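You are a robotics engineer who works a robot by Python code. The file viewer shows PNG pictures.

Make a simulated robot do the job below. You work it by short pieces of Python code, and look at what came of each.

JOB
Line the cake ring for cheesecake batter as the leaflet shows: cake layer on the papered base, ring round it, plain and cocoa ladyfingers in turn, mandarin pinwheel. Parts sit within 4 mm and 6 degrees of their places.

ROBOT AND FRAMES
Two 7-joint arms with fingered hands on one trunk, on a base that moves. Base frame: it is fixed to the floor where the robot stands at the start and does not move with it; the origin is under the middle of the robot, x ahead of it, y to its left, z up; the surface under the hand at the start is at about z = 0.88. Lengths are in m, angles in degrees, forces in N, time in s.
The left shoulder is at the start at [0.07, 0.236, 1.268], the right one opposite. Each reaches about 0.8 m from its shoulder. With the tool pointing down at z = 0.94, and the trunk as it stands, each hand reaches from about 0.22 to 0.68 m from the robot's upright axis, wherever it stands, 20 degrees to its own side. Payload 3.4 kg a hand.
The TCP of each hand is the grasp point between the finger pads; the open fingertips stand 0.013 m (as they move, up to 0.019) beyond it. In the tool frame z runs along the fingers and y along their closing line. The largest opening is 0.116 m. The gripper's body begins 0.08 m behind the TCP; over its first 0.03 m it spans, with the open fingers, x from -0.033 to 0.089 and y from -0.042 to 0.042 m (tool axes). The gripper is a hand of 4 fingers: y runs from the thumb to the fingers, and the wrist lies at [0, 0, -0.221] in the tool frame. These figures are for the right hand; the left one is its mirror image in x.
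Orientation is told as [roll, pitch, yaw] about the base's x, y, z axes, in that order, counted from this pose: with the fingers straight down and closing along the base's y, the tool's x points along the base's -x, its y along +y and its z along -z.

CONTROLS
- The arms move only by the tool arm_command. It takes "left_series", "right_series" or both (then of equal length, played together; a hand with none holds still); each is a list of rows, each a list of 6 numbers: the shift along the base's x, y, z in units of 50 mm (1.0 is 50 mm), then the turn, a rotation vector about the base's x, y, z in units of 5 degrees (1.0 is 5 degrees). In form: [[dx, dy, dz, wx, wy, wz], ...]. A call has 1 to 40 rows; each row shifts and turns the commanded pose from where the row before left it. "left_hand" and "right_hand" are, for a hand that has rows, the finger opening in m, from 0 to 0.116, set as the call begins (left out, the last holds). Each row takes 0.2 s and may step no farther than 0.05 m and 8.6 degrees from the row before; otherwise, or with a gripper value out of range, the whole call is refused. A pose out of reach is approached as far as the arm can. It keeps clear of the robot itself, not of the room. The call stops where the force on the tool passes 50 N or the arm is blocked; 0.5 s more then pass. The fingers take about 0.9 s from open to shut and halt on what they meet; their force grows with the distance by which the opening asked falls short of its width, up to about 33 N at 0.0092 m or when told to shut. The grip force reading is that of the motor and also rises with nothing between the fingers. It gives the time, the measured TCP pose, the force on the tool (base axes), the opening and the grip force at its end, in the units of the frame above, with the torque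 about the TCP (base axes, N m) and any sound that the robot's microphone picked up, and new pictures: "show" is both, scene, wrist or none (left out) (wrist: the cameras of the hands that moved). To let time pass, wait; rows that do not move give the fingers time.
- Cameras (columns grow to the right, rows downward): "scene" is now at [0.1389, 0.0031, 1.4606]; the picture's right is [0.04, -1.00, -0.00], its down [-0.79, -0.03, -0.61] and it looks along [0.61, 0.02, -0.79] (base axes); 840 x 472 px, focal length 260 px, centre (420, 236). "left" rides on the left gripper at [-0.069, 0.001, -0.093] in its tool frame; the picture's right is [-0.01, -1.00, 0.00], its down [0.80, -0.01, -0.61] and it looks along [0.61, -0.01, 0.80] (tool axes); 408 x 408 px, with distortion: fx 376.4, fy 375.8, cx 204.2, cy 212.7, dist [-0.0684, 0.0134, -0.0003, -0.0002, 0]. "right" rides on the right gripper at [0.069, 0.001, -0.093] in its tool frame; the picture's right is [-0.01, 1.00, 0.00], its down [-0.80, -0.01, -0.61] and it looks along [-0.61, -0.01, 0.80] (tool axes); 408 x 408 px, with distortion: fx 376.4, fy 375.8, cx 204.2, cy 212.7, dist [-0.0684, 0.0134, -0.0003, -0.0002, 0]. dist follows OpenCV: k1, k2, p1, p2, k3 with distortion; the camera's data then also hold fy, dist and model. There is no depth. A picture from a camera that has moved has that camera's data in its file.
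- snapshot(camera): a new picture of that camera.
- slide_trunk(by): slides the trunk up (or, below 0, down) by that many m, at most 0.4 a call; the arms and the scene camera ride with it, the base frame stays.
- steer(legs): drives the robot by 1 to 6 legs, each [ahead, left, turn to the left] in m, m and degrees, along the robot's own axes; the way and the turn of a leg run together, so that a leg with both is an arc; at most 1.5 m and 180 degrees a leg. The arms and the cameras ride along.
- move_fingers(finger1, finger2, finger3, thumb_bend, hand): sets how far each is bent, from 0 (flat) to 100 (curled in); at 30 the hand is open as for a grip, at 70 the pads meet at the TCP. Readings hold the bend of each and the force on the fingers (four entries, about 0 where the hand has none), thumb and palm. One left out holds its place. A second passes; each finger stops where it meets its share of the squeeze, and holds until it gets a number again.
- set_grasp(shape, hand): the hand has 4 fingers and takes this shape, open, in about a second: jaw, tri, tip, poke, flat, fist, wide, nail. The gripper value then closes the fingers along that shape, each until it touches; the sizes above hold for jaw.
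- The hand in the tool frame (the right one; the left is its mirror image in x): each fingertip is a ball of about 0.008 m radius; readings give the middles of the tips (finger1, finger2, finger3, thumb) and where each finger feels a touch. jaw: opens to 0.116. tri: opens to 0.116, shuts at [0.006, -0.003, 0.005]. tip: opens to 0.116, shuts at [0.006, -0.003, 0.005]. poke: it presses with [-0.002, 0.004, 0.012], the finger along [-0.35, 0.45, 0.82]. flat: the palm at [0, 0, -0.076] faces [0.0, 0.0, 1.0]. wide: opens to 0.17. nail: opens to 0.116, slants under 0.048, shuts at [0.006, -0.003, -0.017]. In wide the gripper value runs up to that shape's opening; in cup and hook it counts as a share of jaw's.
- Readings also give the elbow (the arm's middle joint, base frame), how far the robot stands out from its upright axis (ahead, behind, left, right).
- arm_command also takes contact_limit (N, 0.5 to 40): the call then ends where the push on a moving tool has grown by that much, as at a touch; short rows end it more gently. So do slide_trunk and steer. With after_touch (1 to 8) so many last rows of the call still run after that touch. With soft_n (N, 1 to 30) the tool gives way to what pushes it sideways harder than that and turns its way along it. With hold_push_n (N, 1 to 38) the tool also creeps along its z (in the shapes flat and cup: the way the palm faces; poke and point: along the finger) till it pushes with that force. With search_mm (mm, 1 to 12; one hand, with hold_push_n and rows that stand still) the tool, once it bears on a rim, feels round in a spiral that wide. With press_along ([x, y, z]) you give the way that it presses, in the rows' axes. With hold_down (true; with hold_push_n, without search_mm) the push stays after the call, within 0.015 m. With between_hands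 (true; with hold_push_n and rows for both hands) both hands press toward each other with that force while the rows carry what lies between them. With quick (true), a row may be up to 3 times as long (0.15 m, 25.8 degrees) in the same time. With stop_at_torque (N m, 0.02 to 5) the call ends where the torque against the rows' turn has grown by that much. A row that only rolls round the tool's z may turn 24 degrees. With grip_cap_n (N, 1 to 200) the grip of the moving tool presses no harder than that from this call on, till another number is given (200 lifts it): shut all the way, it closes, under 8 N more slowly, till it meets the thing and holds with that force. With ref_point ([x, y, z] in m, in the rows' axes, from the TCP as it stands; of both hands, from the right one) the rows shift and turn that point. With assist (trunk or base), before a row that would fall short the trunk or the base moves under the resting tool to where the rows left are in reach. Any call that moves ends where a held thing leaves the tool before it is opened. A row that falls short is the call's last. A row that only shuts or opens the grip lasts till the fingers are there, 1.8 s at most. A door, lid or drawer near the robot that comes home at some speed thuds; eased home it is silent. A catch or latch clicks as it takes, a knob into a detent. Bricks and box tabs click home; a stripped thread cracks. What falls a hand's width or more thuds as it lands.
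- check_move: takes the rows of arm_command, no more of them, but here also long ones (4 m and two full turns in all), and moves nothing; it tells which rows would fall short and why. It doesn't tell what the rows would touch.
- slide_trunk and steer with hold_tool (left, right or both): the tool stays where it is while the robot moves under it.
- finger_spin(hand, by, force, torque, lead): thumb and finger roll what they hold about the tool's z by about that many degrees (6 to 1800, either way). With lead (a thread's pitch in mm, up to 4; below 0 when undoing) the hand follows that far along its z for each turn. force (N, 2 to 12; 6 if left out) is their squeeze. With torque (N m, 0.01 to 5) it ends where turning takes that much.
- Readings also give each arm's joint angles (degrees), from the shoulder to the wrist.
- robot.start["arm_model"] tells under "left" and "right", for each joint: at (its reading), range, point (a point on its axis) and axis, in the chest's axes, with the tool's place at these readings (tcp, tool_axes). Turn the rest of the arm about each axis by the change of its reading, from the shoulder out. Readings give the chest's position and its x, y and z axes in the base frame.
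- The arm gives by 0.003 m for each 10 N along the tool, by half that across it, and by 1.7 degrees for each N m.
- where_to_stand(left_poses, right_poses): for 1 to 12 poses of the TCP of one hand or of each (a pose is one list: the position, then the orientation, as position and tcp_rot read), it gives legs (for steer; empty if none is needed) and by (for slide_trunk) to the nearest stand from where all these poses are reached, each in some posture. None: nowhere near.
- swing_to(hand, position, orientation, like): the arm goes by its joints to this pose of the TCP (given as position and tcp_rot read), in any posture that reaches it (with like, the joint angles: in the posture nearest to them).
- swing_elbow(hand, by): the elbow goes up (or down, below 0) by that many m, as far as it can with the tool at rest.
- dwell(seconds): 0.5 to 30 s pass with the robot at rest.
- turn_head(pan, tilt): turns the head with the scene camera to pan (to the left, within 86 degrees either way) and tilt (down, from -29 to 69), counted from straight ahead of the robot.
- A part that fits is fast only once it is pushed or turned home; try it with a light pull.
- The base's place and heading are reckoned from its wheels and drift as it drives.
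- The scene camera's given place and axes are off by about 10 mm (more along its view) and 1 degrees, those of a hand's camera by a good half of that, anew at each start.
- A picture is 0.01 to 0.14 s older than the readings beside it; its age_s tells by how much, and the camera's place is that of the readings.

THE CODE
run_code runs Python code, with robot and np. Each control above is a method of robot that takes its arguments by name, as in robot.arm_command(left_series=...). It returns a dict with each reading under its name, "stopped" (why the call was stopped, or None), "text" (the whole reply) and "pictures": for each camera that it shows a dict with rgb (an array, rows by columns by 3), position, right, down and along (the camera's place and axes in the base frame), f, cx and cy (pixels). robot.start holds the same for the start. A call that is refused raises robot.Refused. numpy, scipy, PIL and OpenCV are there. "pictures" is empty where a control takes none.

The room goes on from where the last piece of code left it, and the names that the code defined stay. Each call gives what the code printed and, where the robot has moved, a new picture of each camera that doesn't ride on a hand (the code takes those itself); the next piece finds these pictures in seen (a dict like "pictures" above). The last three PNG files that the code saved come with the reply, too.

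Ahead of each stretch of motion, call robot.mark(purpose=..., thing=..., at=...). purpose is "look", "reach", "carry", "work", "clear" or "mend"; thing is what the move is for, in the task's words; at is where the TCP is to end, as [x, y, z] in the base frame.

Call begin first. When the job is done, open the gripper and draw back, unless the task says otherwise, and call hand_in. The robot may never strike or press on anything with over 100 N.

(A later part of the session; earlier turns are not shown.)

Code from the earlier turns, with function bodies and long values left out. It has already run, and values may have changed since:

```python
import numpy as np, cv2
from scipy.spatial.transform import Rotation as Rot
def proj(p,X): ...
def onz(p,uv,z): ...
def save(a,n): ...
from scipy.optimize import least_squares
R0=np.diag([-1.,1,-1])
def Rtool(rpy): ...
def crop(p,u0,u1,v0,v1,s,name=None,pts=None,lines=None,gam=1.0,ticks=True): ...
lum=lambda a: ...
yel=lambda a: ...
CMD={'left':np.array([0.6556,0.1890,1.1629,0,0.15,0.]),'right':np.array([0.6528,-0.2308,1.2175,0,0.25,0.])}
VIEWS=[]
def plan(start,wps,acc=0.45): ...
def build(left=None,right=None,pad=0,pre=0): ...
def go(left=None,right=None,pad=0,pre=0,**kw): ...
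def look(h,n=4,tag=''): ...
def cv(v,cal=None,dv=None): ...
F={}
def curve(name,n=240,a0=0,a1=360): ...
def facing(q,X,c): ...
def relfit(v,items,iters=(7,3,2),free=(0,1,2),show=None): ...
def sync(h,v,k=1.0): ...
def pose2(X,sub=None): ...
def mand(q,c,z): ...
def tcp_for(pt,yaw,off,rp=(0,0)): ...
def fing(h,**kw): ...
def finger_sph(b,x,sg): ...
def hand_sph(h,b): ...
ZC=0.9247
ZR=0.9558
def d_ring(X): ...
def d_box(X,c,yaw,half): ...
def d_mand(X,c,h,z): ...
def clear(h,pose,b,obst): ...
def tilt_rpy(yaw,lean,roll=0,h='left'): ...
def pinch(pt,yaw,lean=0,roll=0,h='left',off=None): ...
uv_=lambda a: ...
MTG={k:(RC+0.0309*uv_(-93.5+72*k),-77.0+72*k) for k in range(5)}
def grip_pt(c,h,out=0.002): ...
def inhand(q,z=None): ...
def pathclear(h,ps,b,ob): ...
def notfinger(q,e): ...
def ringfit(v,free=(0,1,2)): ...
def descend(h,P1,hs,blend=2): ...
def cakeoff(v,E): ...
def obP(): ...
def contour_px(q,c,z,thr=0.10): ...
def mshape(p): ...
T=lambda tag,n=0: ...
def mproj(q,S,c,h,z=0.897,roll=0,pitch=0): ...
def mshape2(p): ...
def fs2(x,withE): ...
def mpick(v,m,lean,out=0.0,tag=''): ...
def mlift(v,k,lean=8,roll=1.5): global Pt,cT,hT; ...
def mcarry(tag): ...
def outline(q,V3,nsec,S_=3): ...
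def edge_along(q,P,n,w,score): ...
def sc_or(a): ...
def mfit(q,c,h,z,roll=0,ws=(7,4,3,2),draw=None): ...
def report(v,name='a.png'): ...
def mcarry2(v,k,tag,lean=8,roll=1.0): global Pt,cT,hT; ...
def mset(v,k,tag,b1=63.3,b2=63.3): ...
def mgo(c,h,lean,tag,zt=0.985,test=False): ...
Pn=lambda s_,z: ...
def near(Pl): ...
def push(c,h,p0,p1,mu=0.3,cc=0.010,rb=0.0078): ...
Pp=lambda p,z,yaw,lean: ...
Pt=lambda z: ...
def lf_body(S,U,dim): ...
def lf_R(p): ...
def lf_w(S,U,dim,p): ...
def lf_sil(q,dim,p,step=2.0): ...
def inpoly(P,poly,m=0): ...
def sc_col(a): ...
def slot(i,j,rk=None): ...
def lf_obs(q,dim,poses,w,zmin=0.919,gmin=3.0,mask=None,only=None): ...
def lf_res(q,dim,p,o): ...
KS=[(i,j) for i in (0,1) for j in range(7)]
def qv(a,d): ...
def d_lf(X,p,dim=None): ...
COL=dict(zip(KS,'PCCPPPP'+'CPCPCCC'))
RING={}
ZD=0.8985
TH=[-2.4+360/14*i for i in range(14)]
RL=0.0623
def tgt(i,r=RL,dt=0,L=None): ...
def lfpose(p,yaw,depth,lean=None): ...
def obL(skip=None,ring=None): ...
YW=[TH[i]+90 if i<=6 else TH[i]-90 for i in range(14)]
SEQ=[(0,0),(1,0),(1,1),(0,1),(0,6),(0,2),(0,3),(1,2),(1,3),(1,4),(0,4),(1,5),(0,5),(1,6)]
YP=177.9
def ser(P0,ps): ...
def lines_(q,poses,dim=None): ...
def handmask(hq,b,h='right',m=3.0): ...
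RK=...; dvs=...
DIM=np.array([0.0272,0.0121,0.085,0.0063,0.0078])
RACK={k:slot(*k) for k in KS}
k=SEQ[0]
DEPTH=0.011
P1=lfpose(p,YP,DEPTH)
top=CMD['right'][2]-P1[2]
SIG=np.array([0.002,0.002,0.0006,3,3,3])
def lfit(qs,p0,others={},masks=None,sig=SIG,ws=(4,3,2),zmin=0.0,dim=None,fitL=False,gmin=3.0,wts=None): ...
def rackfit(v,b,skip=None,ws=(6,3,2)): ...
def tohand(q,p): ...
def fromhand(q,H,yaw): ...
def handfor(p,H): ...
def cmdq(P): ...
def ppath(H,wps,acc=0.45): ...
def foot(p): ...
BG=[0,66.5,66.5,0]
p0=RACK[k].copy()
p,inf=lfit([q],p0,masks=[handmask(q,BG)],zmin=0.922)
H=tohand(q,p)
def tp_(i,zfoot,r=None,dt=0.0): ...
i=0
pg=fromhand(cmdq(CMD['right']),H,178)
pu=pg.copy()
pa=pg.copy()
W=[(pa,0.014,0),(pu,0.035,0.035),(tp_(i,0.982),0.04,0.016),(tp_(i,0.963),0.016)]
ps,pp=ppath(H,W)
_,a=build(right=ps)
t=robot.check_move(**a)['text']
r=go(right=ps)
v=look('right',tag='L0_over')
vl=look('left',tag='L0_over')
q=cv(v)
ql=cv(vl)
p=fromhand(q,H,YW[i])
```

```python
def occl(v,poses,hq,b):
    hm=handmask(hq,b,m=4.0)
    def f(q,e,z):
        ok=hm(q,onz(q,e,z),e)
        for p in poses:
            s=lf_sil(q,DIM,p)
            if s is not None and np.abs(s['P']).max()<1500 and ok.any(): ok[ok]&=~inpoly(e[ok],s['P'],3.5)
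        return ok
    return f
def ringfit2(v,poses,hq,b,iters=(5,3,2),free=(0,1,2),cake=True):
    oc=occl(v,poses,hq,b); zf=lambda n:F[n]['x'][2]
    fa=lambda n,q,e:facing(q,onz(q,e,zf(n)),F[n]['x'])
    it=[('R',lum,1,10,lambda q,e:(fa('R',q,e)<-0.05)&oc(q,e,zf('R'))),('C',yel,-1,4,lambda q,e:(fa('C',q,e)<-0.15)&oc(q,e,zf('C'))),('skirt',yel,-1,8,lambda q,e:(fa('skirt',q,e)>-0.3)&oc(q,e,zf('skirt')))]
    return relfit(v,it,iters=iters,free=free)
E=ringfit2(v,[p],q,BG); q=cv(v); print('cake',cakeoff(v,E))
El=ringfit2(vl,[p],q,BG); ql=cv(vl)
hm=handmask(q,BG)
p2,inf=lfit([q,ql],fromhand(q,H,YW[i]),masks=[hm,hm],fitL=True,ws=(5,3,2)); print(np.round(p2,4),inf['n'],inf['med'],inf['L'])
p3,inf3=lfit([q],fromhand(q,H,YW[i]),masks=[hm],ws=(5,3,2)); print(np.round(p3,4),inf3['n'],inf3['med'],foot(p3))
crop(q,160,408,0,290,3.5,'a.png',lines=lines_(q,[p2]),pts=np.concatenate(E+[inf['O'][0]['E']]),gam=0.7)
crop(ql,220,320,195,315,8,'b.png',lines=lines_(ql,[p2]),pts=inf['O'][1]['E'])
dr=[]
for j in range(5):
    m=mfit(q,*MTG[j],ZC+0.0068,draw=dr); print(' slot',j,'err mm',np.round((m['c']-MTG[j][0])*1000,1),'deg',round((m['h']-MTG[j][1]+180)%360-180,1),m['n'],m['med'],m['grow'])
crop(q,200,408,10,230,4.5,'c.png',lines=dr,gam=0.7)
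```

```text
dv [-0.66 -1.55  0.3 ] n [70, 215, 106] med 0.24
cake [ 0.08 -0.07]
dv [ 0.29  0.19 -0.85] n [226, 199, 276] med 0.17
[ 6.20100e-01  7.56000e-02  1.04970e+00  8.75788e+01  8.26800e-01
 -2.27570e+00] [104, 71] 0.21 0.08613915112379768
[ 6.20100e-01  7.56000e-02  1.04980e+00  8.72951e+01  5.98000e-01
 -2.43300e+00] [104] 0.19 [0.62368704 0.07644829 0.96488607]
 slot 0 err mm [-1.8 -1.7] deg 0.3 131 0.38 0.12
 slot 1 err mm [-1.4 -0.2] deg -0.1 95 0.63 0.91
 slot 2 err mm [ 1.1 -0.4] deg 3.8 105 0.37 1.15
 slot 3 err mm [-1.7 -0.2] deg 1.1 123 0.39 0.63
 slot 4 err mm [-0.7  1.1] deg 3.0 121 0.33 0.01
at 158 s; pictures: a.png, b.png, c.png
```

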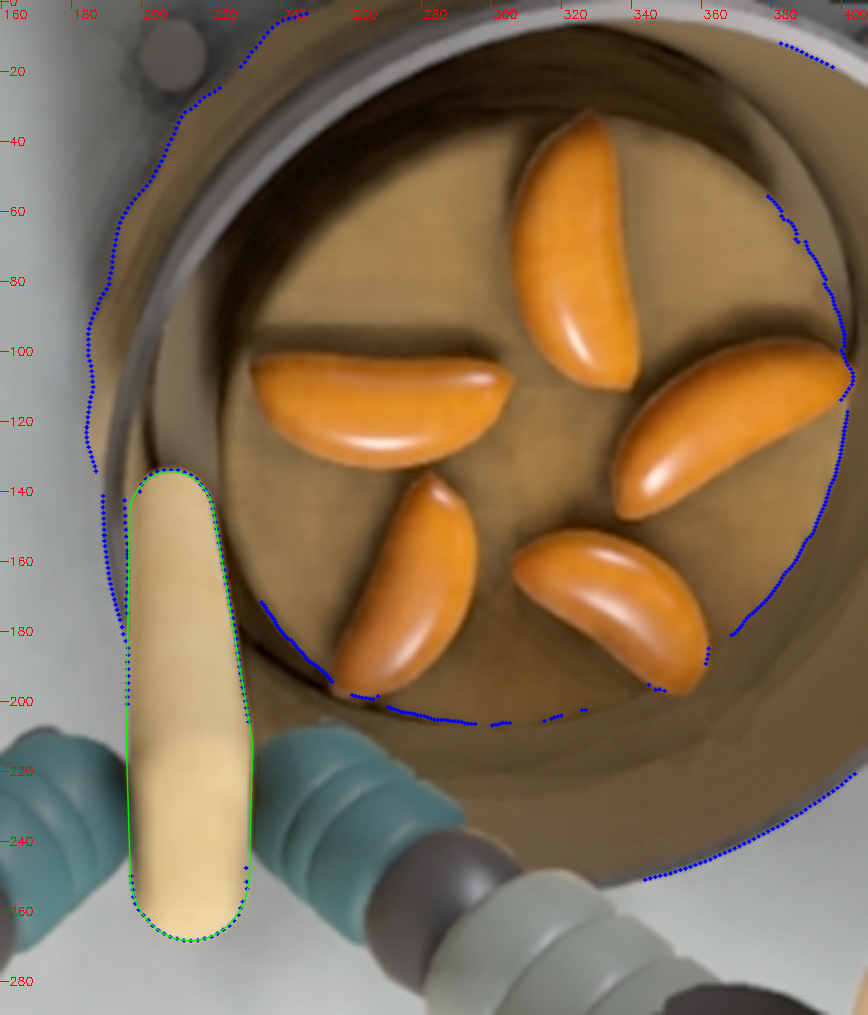

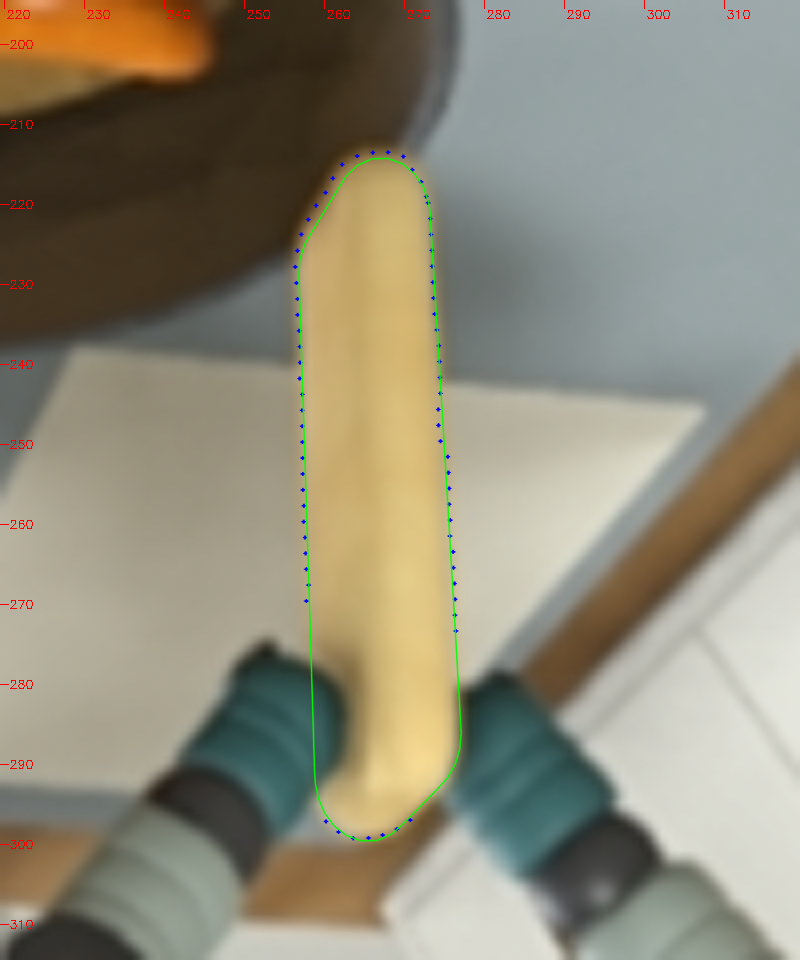

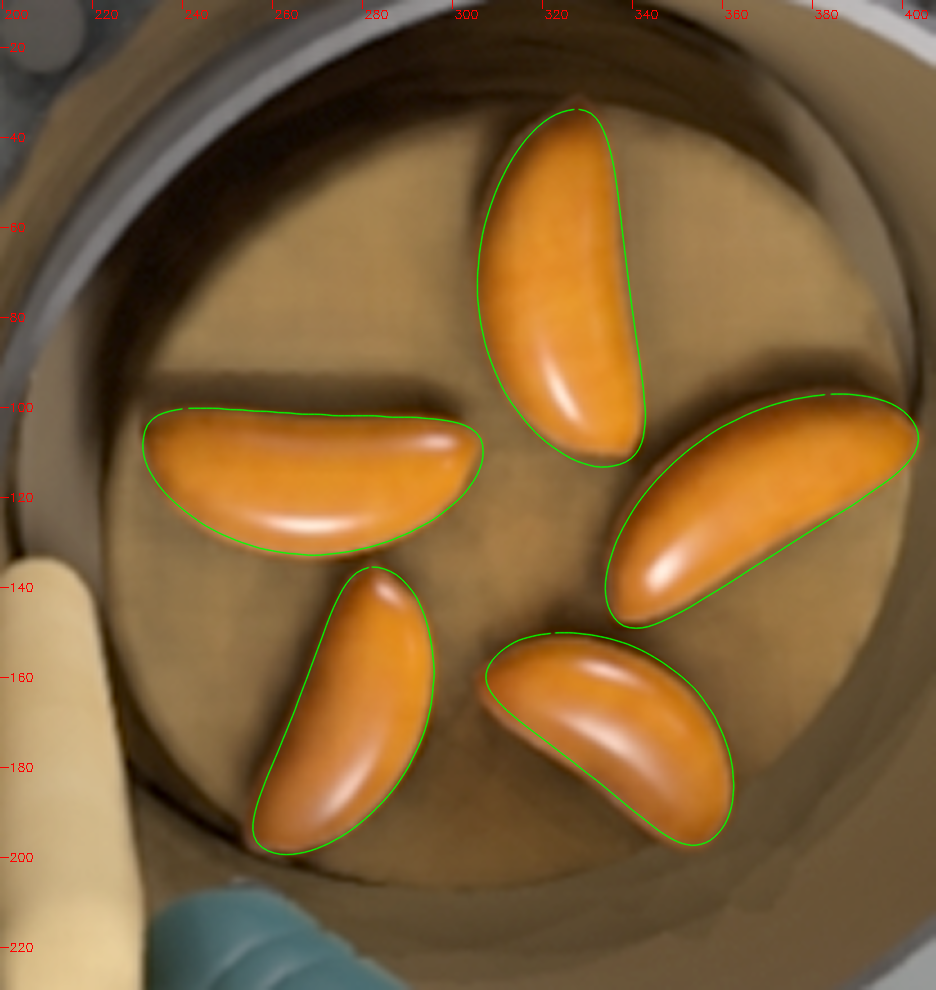

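```python
DIM[2]=0.0855
CM=np.array([0.5603,0.0779]); RL=0.0622; TILT=0.5
def tp_(i,zfoot,r=None,dt=0.0,tilt=None):
    t=TILT if tilt is None else tilt; p_=np.r_[0,0,0,YW[i],t*uv_(TH[i]+90)]
    p_[:3]=np.r_[CM+(RL if r is None else r)*uv_(TH[i])+dt*uv_(TH[i]+90),zfoot]+lf_R(p_)[:,2]*DIM[2]; return p_
def polar(p,i):
    f=foot(p); o=lambda X:np.round([(X[:2]-CM)@uv_(TH[i])*1000,(X[:2]-CM)@uv_(TH[i]+90)*1000],1).tolist(); z=lf_R(p)[:,2]
    return 'foot r,t %s z %.4f | top r,t %s | lean out %.1f ccw %.1f | yaw %.1f'%(o(f),f[2],o(p),np.degrees(z[:2]@uv_(TH[i])),np.degrees(z[:2]@uv_(TH[i]+90)),(p[3]-TH[i])%180-90)
def lrows(H,pT,hs,blend=2):
    """rows down to the ladyfinger pose pT at the heights hs over it; what is off now goes in the first rows"""
    p0=fromhand(cmdq(CMD['right']),H,pT[3]); d=p0-pT; out=[]
    for n,z in enumerate(hs):
        p_=pT+d*max(0,1-(n+1)/blend); p_[2]=pT[2]+z; out.append(handfor(p_,H))
    return np.array(out)
p=(p2+p3)/2; H=tohand(q,p); print(H[0],Rot.from_matrix(H[1]).as_euler('xyz',degrees=True)); print(polar(p,i))
sync('right',v,1.0)
pT=tp_(i,0.931); top=p[2]-pT[2]
r=go(right=lrows(H,pT,[top*0.88,top*0.65,top*0.38,top*0.13,0],2))
v=look('right',tag='L0_mid'); vl=look('left',tag='L0_mid'); q=cv(v); p=fromhand(q,H,YW[i])
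E=ringfit2(v,[p],q,BG); q=cv(v); print('cake',cakeoff(v,E)); p=fromhand(q,H,YW[i]); print('carried',polar(p,i))
El=ringfit2(vl,[p],q,BG); ql=cv(vl); hm=handmask(q,BG)
p3,inf3=lfit([q],p,masks=[hm]); print('right  ',polar(p3,i),inf3['n'],inf3['med'])
crop(q,140,408,0,290,3.5,'a.png',lines=lines_(q,[p3]),pts=np.concatenate(E+[inf3['O'][0]['E']]),gam=0.7)
crop(ql,200,320,160,300,7,'b.png',lines=lines_(ql,[p3]),gam=0.7)
```

```text
[-0.01691576 -0.0007056  -0.00651461] [179.00198045   9.86790615 179.72781741]
foot r,t [63.3, 1.4] z 0.9643 | top r,t [59.8, 0.2] | lean out -2.3 ccw -0.8 | yaw -0.2
sync right [-2.4  0.6  1.6] [-0.1  -0.23 -0.17]
rows 5 t 159.4 stopped None
  right [0.6229, 0.0575, 1.011] [1.2, 9.9, 87.4] cmd [0.6216, 0.0575, 1.013, 1.4732, 9.8716, 87.5844] F [0.8, -0.8, -0.1] gap 0.1694 grip 2.3 q [86.2, -9.2, -91.2, 54.1, -95.8, 96.6, 66.0]
   ["right joints allow a turn about the tool's z of: [110.0, -230.0]"]
dv [-0.91 -0.78  0.21] n [51, 52, 114] med 0.23
cake [0.24 0.07]
carried foot r,t [63.6, -0.1] z 0.9297 | top r,t [63.8, -0.1] | lean out 0.2 ccw 0.0 | yaw -0.2
dv [ 0.6   0.05 -1.11] n [217, 198, 276] med 0.14
right   foot r,t [63.7, 0.0] z 0.9302 | top r,t [63.8, -0.5] | lean out 0.1 ccw -0.4 | yaw -0.0 [109] 0.14
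at 159 s; pictures: scene, a.png, b.png
```

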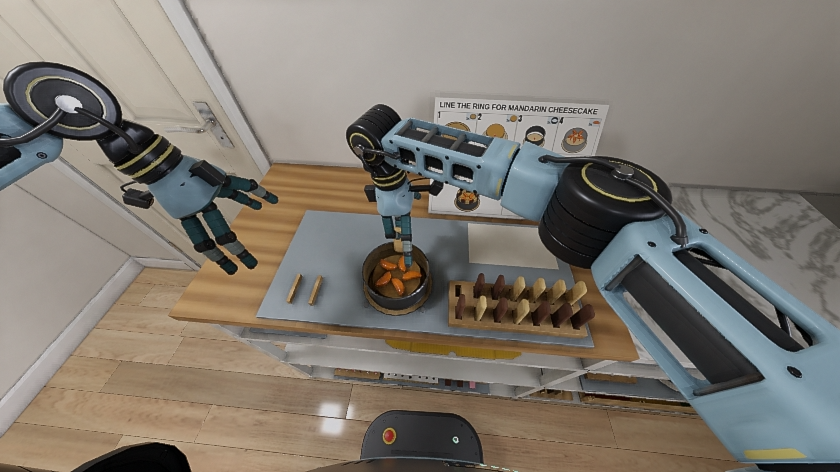

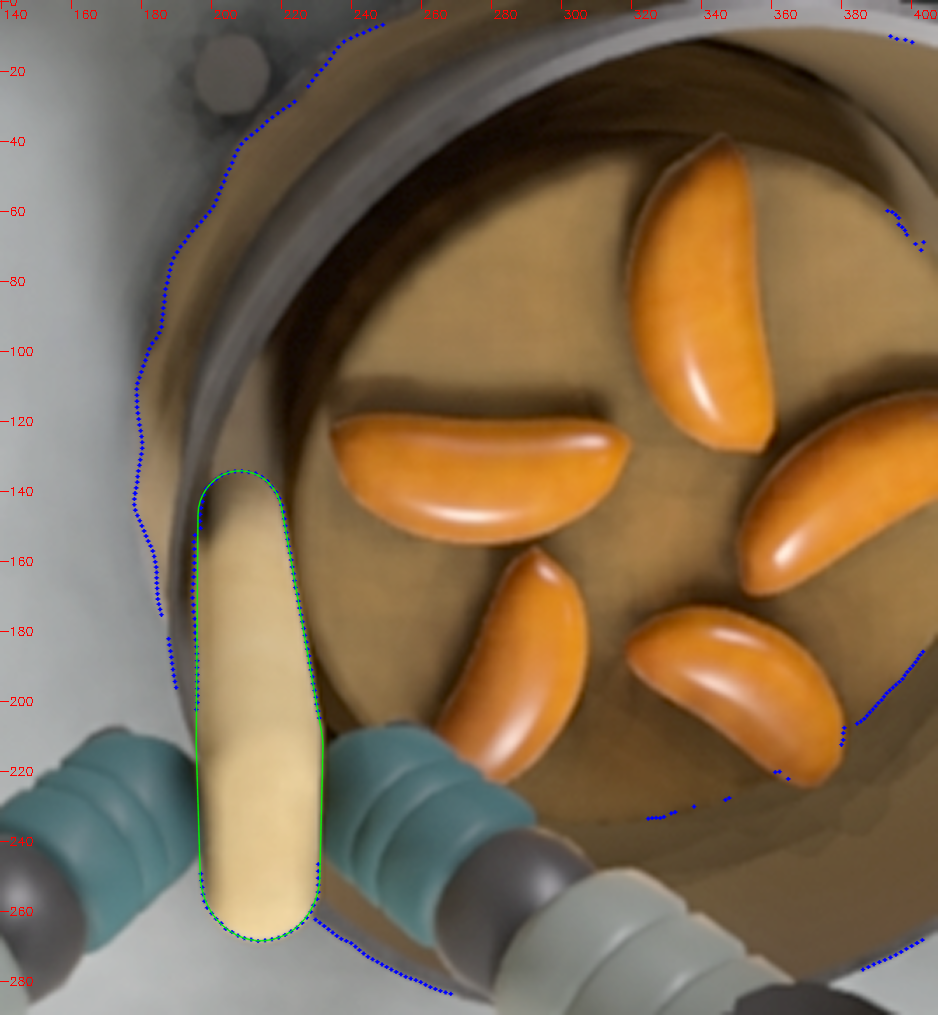

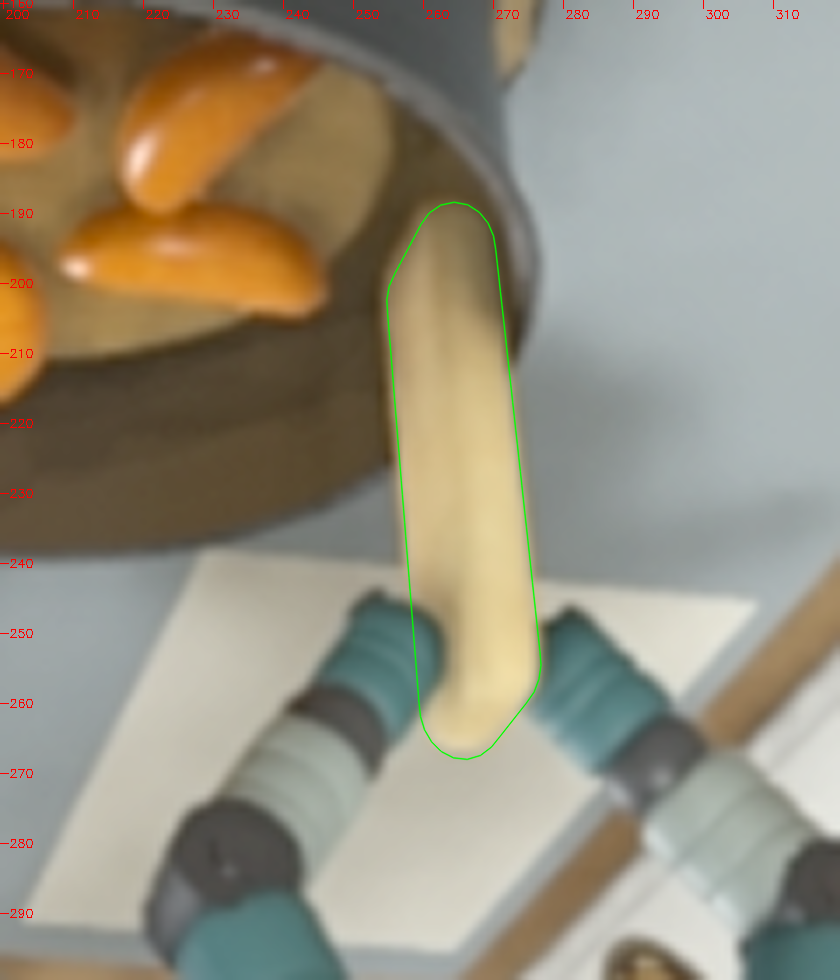

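```python
H=tohand(q,(p+p3)/2); sync('right',v,0.75)
pT=tp_(i,ZD); top=fromhand(cmdq(CMD['right']),H,pT[3])[2]-pT[2]
hs=list(np.linspace(top,0.003,int(np.ceil((top-0.003)/0.0048))+1)[1:])+[0.0008,-0.0006,-0.0018]
r=go(right=lrows(H,pT,hs,2),contact_limit=1.5)
print([r.get('right_'+k_) for k_ in['bend','fingertips','finger forces','touch']])
v=look('right',tag='L0_down'); vl=look('left',tag='L0_down'); q=cv(v); p=fromhand(q,H,YW[i])
E=ringfit2(v,[p],q,BG); q=cv(v); print('cake',cakeoff(v,E)); p=fromhand(q,H,YW[i]); print('carried',polar(p,i))
El=ringfit2(vl,[p],q,BG); ql=cv(vl); hm=handmask(q,BG)
def seen_in(q,X,P):
    """not hidden by the ring's wall or the cake"""
    c=q['position']; ok=np.ones(len(X),bool); t=(ZR-X[:,2])/(c[2]-X[:,2]); Y=X+(c-X)*t[:,None]; ok&=(X[:,2]>ZR+0.001)|(np.linalg.norm(Y[:,:2]-CM,axis=1)<0.068)
    for z in (ZC,ZC-0.008,ZC-0.016):
        t=(z-X[:,2])/(c[2]-X[:,2]); Y=X+(c-X)*t[:,None]; ok&=(X[:,2]>z)|(np.linalg.norm(Y[:,:2]-CM,axis=1)>0.056)
    return ok
hm2=lambda q_,X,P:hm(q_,X,P)&seen_in(q_,X,P)
p3,inf3=lfit([q,ql],p,masks=[hm2,hm2]); print('both   ',polar(p3,i),inf3['n'],inf3['med'])
crop(q,140,408,0,290,3.5,'a.png',lines=lines_(q,[p3]),pts=np.concatenate(E+[inf3['O'][0]['E']]),gam=0.6)
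crop(ql,200,320,140,280,7,'b.png',lines=lines_(ql,[p3]),pts=inf3['O'][1]['E'],gam=0.7)
```

```text
sync right [ 0.8 -0.1 -1.3] [-0.34  0.   -0.26]
rows 10 t 161.9 stopped None
  right [0.6226, 0.0578, 0.9781] [1.6, 10.1, 87.7] cmd [0.6215, 0.0578, 0.9785, 1.5123, 10.0616, 87.5074] F [-0.1, -0.7, 0.7] gap 0.1694 grip 2.4 q [83.1, -10.1, -93.2, 52.0, -97.1, 93.8, 64.9]
   ["right joints allow a turn about the tool's z of: [110.0, -230.0]"]
[[0.0, 67.0, 68.0, 0.0], [[0.0189, 0.0916, -0.011], [-0.0184, 0.0117, 0.0032], [-0.0185, -0.0124, 0.0029], [0.018, -0.0918, -0.0112]], [0.0, 2.3, 2.3, 0.0, 0.0, 0.1], [None, [-0.0192, 0.0058, 0.0032], [-0.0193, -0.006, 0.0029], None]]
dv [-0.93 -0.61  0.26] n [75, 8, 112] med 0.25
cake [1.16 0.69]
carried foot r,t [61.9, 0.1] z 0.8974 | top r,t [62.8, 0.0] | lean out 0.6 ccw -0.0 | yaw 0.1
dv [ 0.42  0.09 -1.05] n [175, 168, 276] med 0.16
both    foot r,t [62.0, 0.1] z 0.8977 | top r,t [62.7, 0.2] | lean out 0.5 ccw 0.0 | yaw 0.4 [70, 27] 0.18
at 162 s; pictures: scene, a.png, b.png
```

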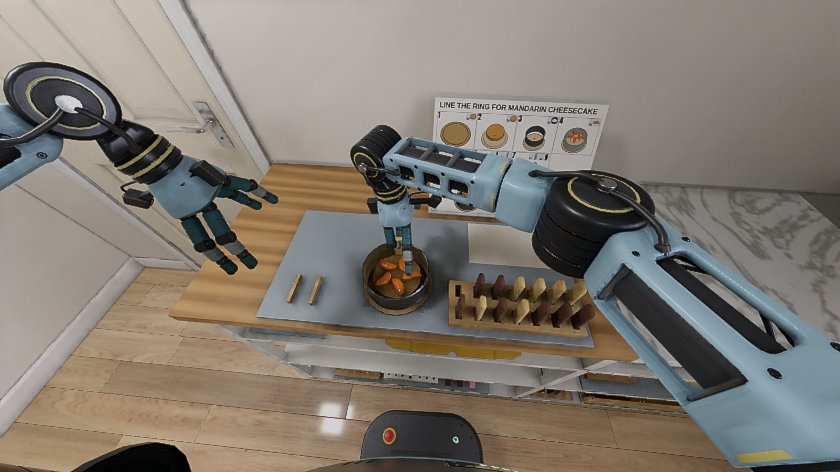

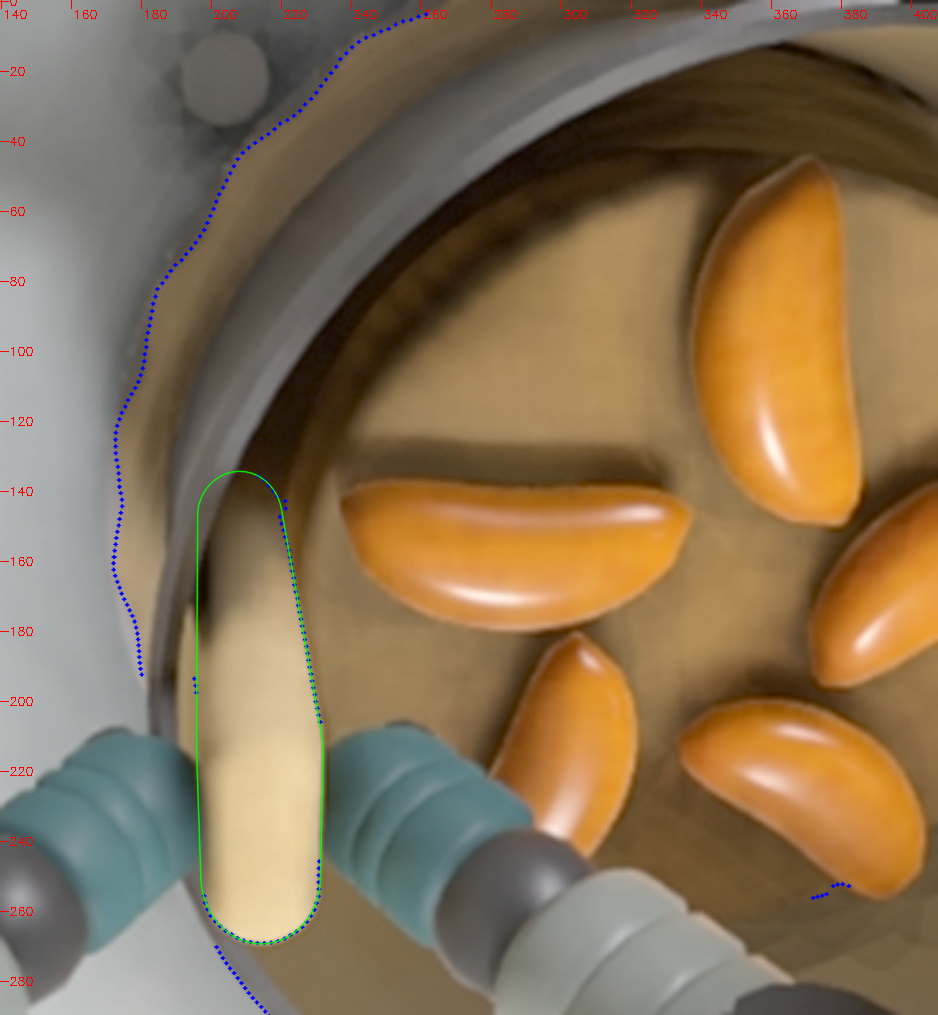

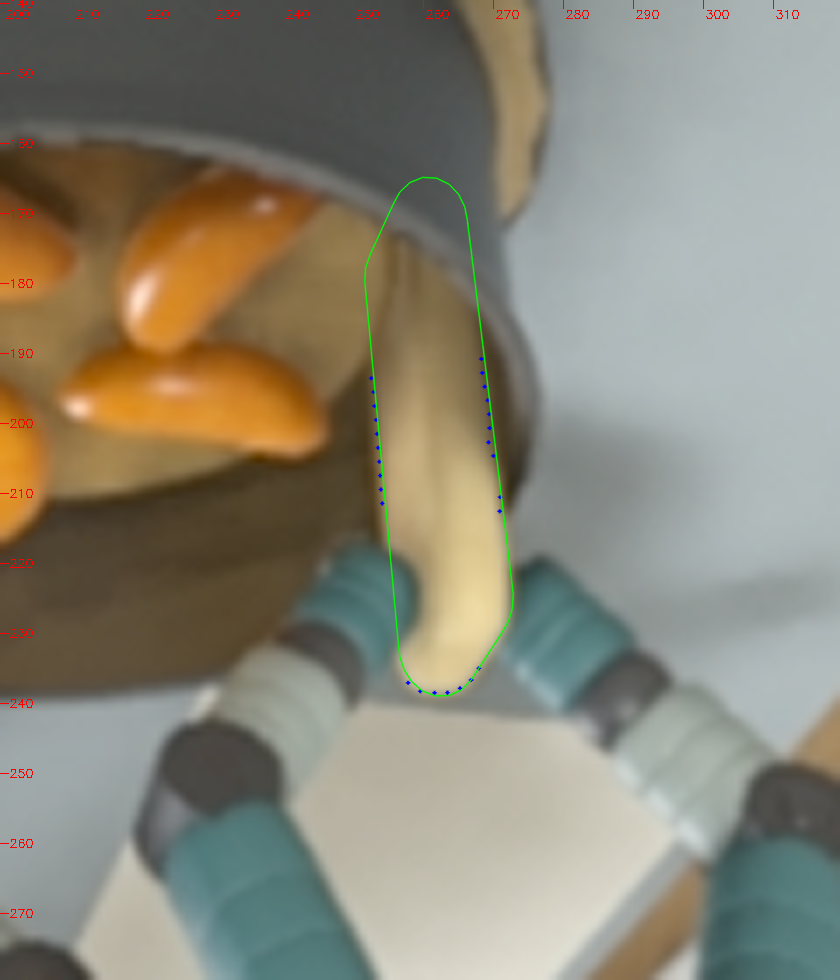

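```python
robot.mark(purpose="clear",thing="plain ladyfinger",at=[float(x) for x in CMD['right'][:3]+[0,0,0.04]])
r=fing('right',finger2=64.3,finger3=64.3); print(r['right_mean force'])
BO=[0,64.3,64.3,0]
v=look('right',tag='L0_rel'); vl=look('left',tag='L0_rel'); q=cv(v)
E=ringfit2(v,[p3],q,BO); q=cv(v); El=ringfit2(vl,[p3],q,BO); ql=cv(vl); print('cake',cakeoff(vl,El)); hm=handmask(q,BO)
p4,inf3=lfit([q,ql],p3,masks=[hm2,hm2],ws=(6,4,2)); print('both   ',polar(p4,i),inf3['n'],inf3['med'])
crop(q,140,408,0,290,3.5,'a.png',lines=lines_(q,[p4]),pts=np.concatenate(E+[inf3['O'][0]['E']]),gam=0.6)
crop(ql,200,320,140,280,7,'b.png',lines=lines_(ql,[p4]),pts=inf3['O'][1]['E'],gam=0.7)
```

```text
t 163.0 None pos [0.6226, 0.0578, 0.9776] F [0.4, -0.2, -0.2] bend [0.0, 64.0, 64.0, 0.0] ff [0.0, 0.0, 0.1, 0.1, 0.0, 0.0] gap 0.1694 grip 0.1 
   tips [[0.0189, 0.0916, -0.011], [-0.0182, 0.0168, 0.0046], [-0.0188, -0.0161, 0.0041], [0.018, -0.0918, -0.0112]] touch None
[0.16, -0.13, 0.23]
dv [-1.   -0.67  0.36] n [88, 4, 114] med 0.27
dv [ 0.6   0.23 -0.93] n [172, 164, 276] med 0.18
cake [-0.01 -0.27]
both    foot r,t [61.9, 0.3] z 0.8978 | top r,t [62.4, 0.4] | lean out 0.3 ccw 0.1 | yaw 0.6 [91, 33] 0.17
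at 163 s; pictures: scene, a.png, b.png
```

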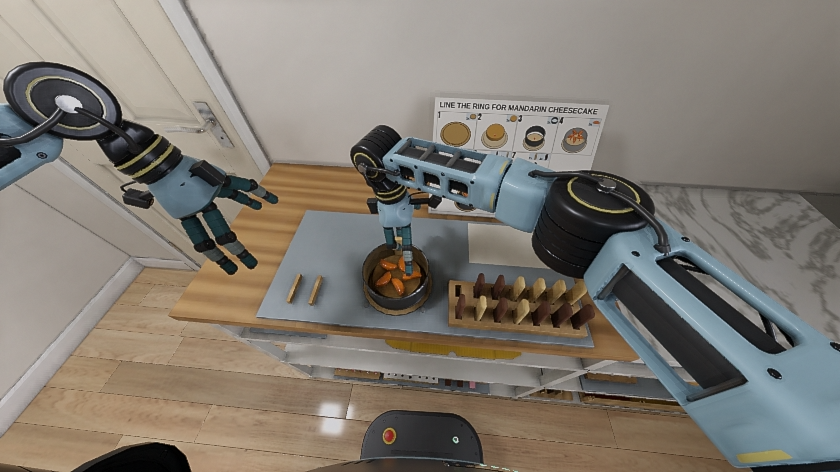

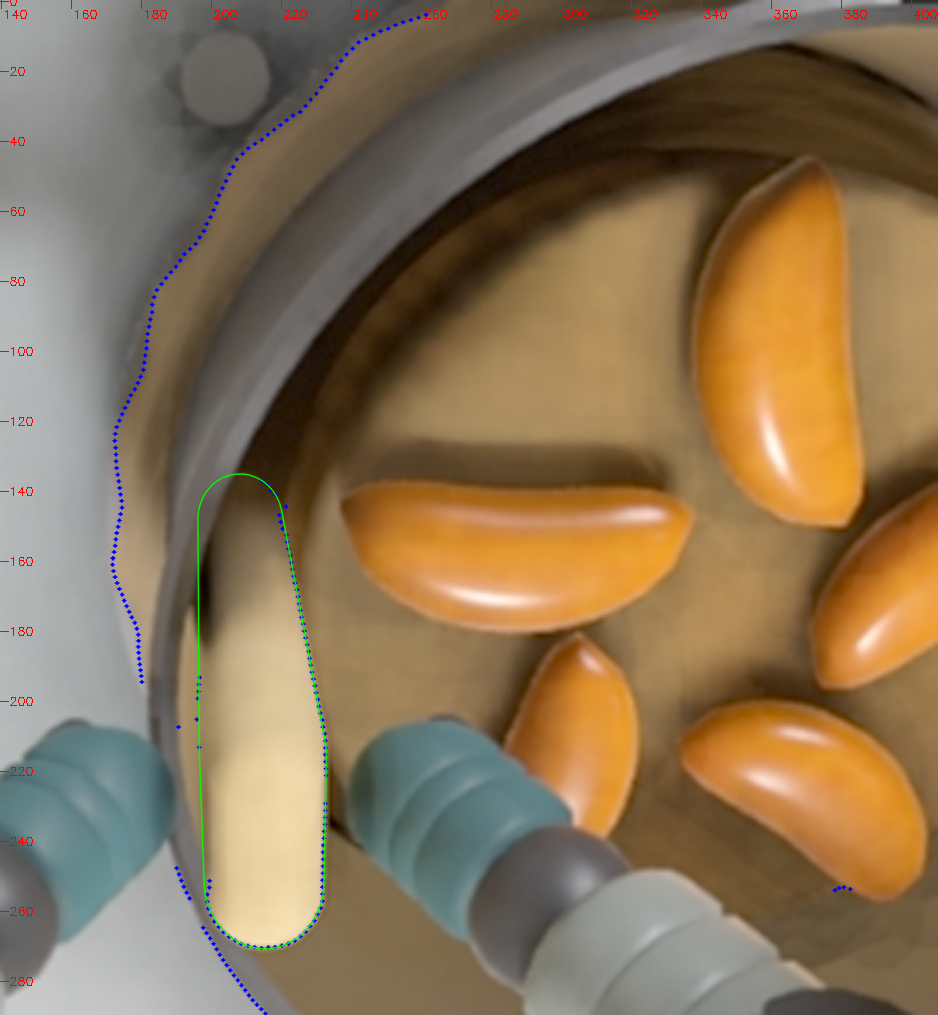

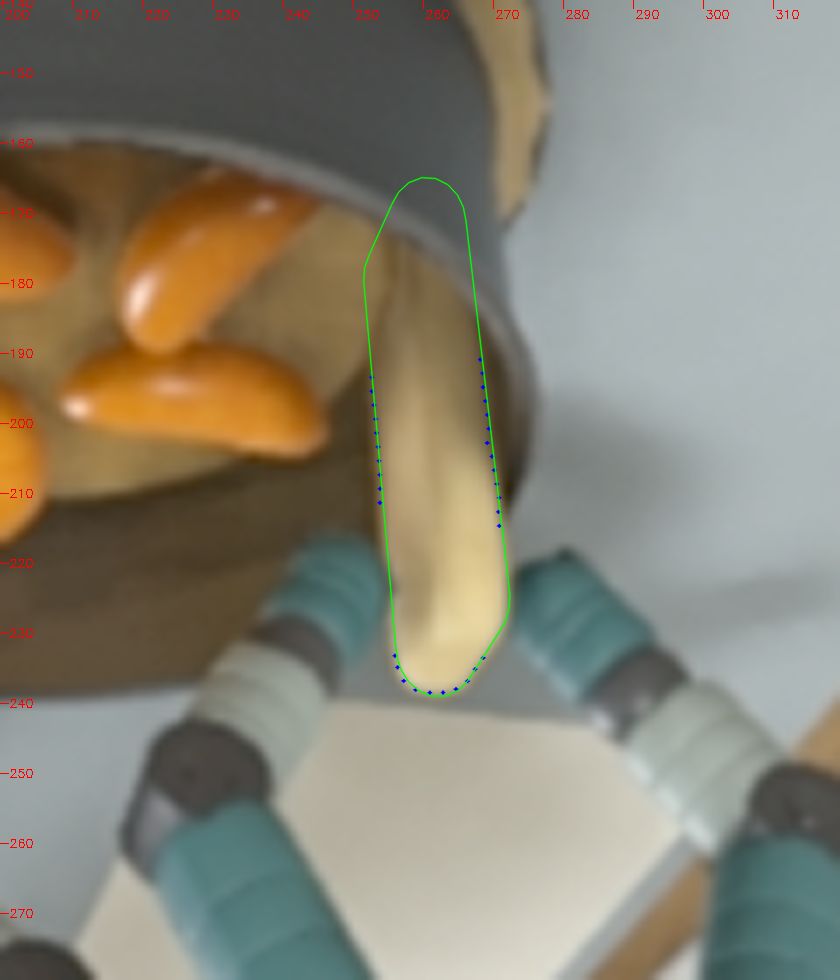

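```python
RING[0]=p4.copy(); ZD=0.8978
HN=(np.array([-0.0169,-0.0008,-0.0065]),Rot.from_euler('xyz',[179.1,9.9,179.8],degrees=True).as_matrix())
NAME={'P':'plain ladyfinger','C':'cocoa ladyfinger'}
def rackp(k,dz=0.0):
    p_=RACK[k].copy(); p_[3]+=180; p_[2]+=dz; return p_
def lgo(i,v):
    k=SEQ[i]; sync('right',v,0.8); p0=fromhand(cmdq(CMD['right']),HN,CMD['right'][5])
    up=lambda p_,dz:p_+[0,0,dz,0,0,0]; pk=rackp(k,0.030); pb=up(p0,0.044); pb[3]+=0.05*(pk[3]-pb[3])
    W=[(up(p0,0.016),0.011,0),(pb,0.025,0.014),(up(pk,0.016),0.044,0.014),(pk,0.014)]
    ps,pp=ppath(HN,W); pc=pathclear('right',ps[2:],BO,obL()); print(pc); assert pc[0]>2.5
    _,a=build(right=ps); t=robot.check_move(**a)['text']; assert t.startswith('every'),t
    robot.mark(purpose="reach",thing=NAME[COL[k]],at=[float(x) for x in handfor(rackp(k),HN)[:3]])
    r=go(right=ps,pad=1)
    v=look('right',tag='L%d_pre'%i); rackfit(v,BO); q=cv(v); hm=handmask(q,BO)
    p,inf=lfit([q],RACK[k],others={a_:b_ for a_,b_ in RACK.items() if a_!=k},masks=[hm],zmin=0.922,sig=np.array([0.001,0.001,0.0002,1,1,0.5]))
    print('piece off',np.round((p-RACK[k])[:3]*1000,1),np.round((p-RACK[k])[3:],1),inf['n'],inf['med'])
    crop(q,60,360,60,360,3,'a.png',lines=lines_(q,[p]),pts=inf['O'][0]['E'],gam=0.7)
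    return v,p
def lpick(i,v,p):
    global H
    k=SEQ[i]; sync('right',v,0.9); pT=rackp(k); pT[:2]=p[:2]
    top=fromhand(cmdq(CMD['right']),HN,pT[3])[2]-pT[2]
    r=go(right=lrows(HN,pT,[top*0.82,top*0.5,top*0.18,0],2))
    v0=look('right',n=2,tag='L%d_at'%i)
    r=fing('right',finger2=80,finger3=80)
    v=look('right',tag='L%d_grip'%i); rackfit(v,BG,skip=k); q=cv(v); hm=handmask(q,BG)
    p,inf=lfit([q],pT,others={a_:b_ for a_,b_ in RACK.items() if a_!=k},masks=[hm],zmin=0.922,sig=np.array([0.002,0.002,0.0002,3,3,0.3]))
    H=tohand(q,p); print('moved',np.round((p-pT)[:3]*1000,1),np.round((p-pT)[3:],1),inf['n'],inf['med'],'H',np.round(H[0]*1000,1),np.round(Rot.from_matrix(H[1]).as_euler('xyz',degrees=True),1))
    save(np.hstack([crop(v0,130,300,130,330,3,gam=0.7),crop(q,130,300,130,330,3,lines=lines_(q,[p]),gam=0.7)]),'b.png')
    f_=r['right_finger forces']; assert min(f_[1],f_[2])>1.2,f_
    return v
i=1; v,p=lgo(i,v)
vl=look('left',tag='ring1'); ql=cv(vl,dv=VIEWS[-3].get('dv')); crop(ql,120,300,120,280,5,'c.png',lines=lines_(ql,RING.values()),gam=0.7)
```

```text
sync right [-0.2 -0.   0.3] [ 0.1  -0.    0.13]
(14.2, 'f3', '(1, 0)', 12)
rows 16 t 166.6 stopped None
  right [0.5029, -0.063, 1.0063] [0.9, 9.7, 178.1] cmd [0.5021, -0.0617, 1.007, 0.8787, 9.9019, 177.8622] F [0.5, -0.3, -0.4] gap 0.1694 grip 0.0 q [88.7, 33.0, -96.6, 124.8, -104.8, 86.3, 4.7]
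   ["right joints allow a turn about the tool's z of: [170.0, -180.0]"]
rack dv [ 0.76 -0.81 -0.2 ] {(0, 1): (83, 0.34), (0, 2): (35, 0.24), (1, 0): (86, 0.46), (1, 1): (64, 0.26), (1, 2): (66, 0.2)}
piece off [ 0.2 -0.  -0. ] [ 0.   0.2 -0.2] [87] 0.37
at 167 s; pictures: scene, a.png, c.png
```

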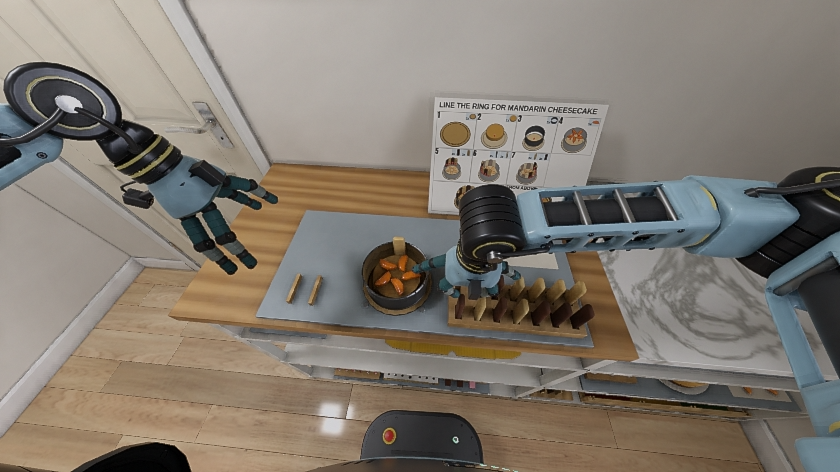

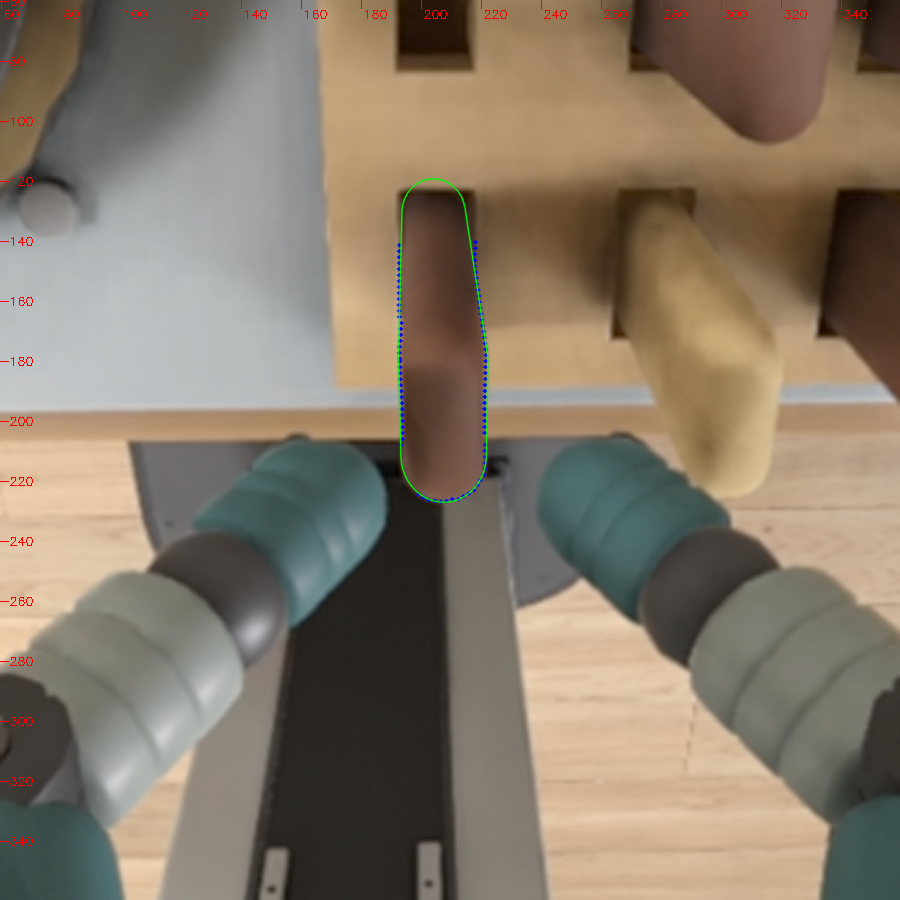

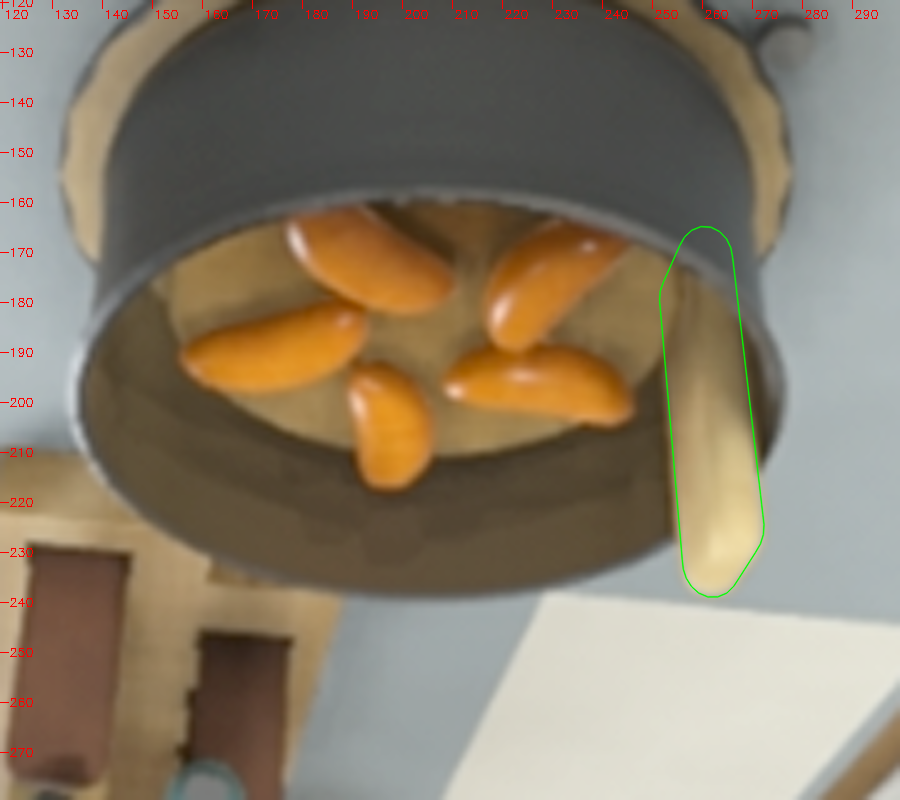

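```python
v=lpick(i,v,p)
```

```text
sync right [ 0.7 -1.4 -0.7] [ 0.01 -0.15  0.16]
rows 4 t 167.9 stopped None
  right [0.5024, -0.0622, 0.9759] [0.9, 10.0, 177.9] cmd [0.5022, -0.0618, 0.977, 0.8787, 9.9019, 177.8622] F [-0.2, 0.5, -0.5] gap 0.1694 grip 0.0 q [85.7, 32.0, -99.7, 123.4, -109.8, 83.9, 5.6]
   ["right joints allow a turn about the tool's z of: [180.0, -180.0]"]
t 168.8 None pos [0.5026, -0.0621, 0.9761] F [0.0, 0.3, 0.4] bend [0.0, 67.0, 67.0, 0.0] ff [0.1, 1.9, 1.8, 0.1, 0.0, 0.1] gap 0.1694 grip 2.2 
   tips [[0.0189, 0.0916, -0.011], [-0.018, 0.012, 0.0033], [-0.0187, -0.0131, 0.0035], [0.018, -0.0918, -0.0112]] touch [None, [-0.019, 0.0058, 0.0042], [-0.0196, -0.0065, 0.0043], None]
rack dv [ 0.77 -0.46 -0.86] {(0, 1): (114, 0.64), (0, 2): (4, 0.48), (1, 1): (57, 0.3), (1, 2): (31, 0.11)}
moved [0.8 0.3 0. ] [-0.5 -0.4 -0.1] [77] 0.36 H [-16.5  -1.1  -8.3] [ 179.5   10.  -179.7]
at 169 s; pictures: scene, b.png
```

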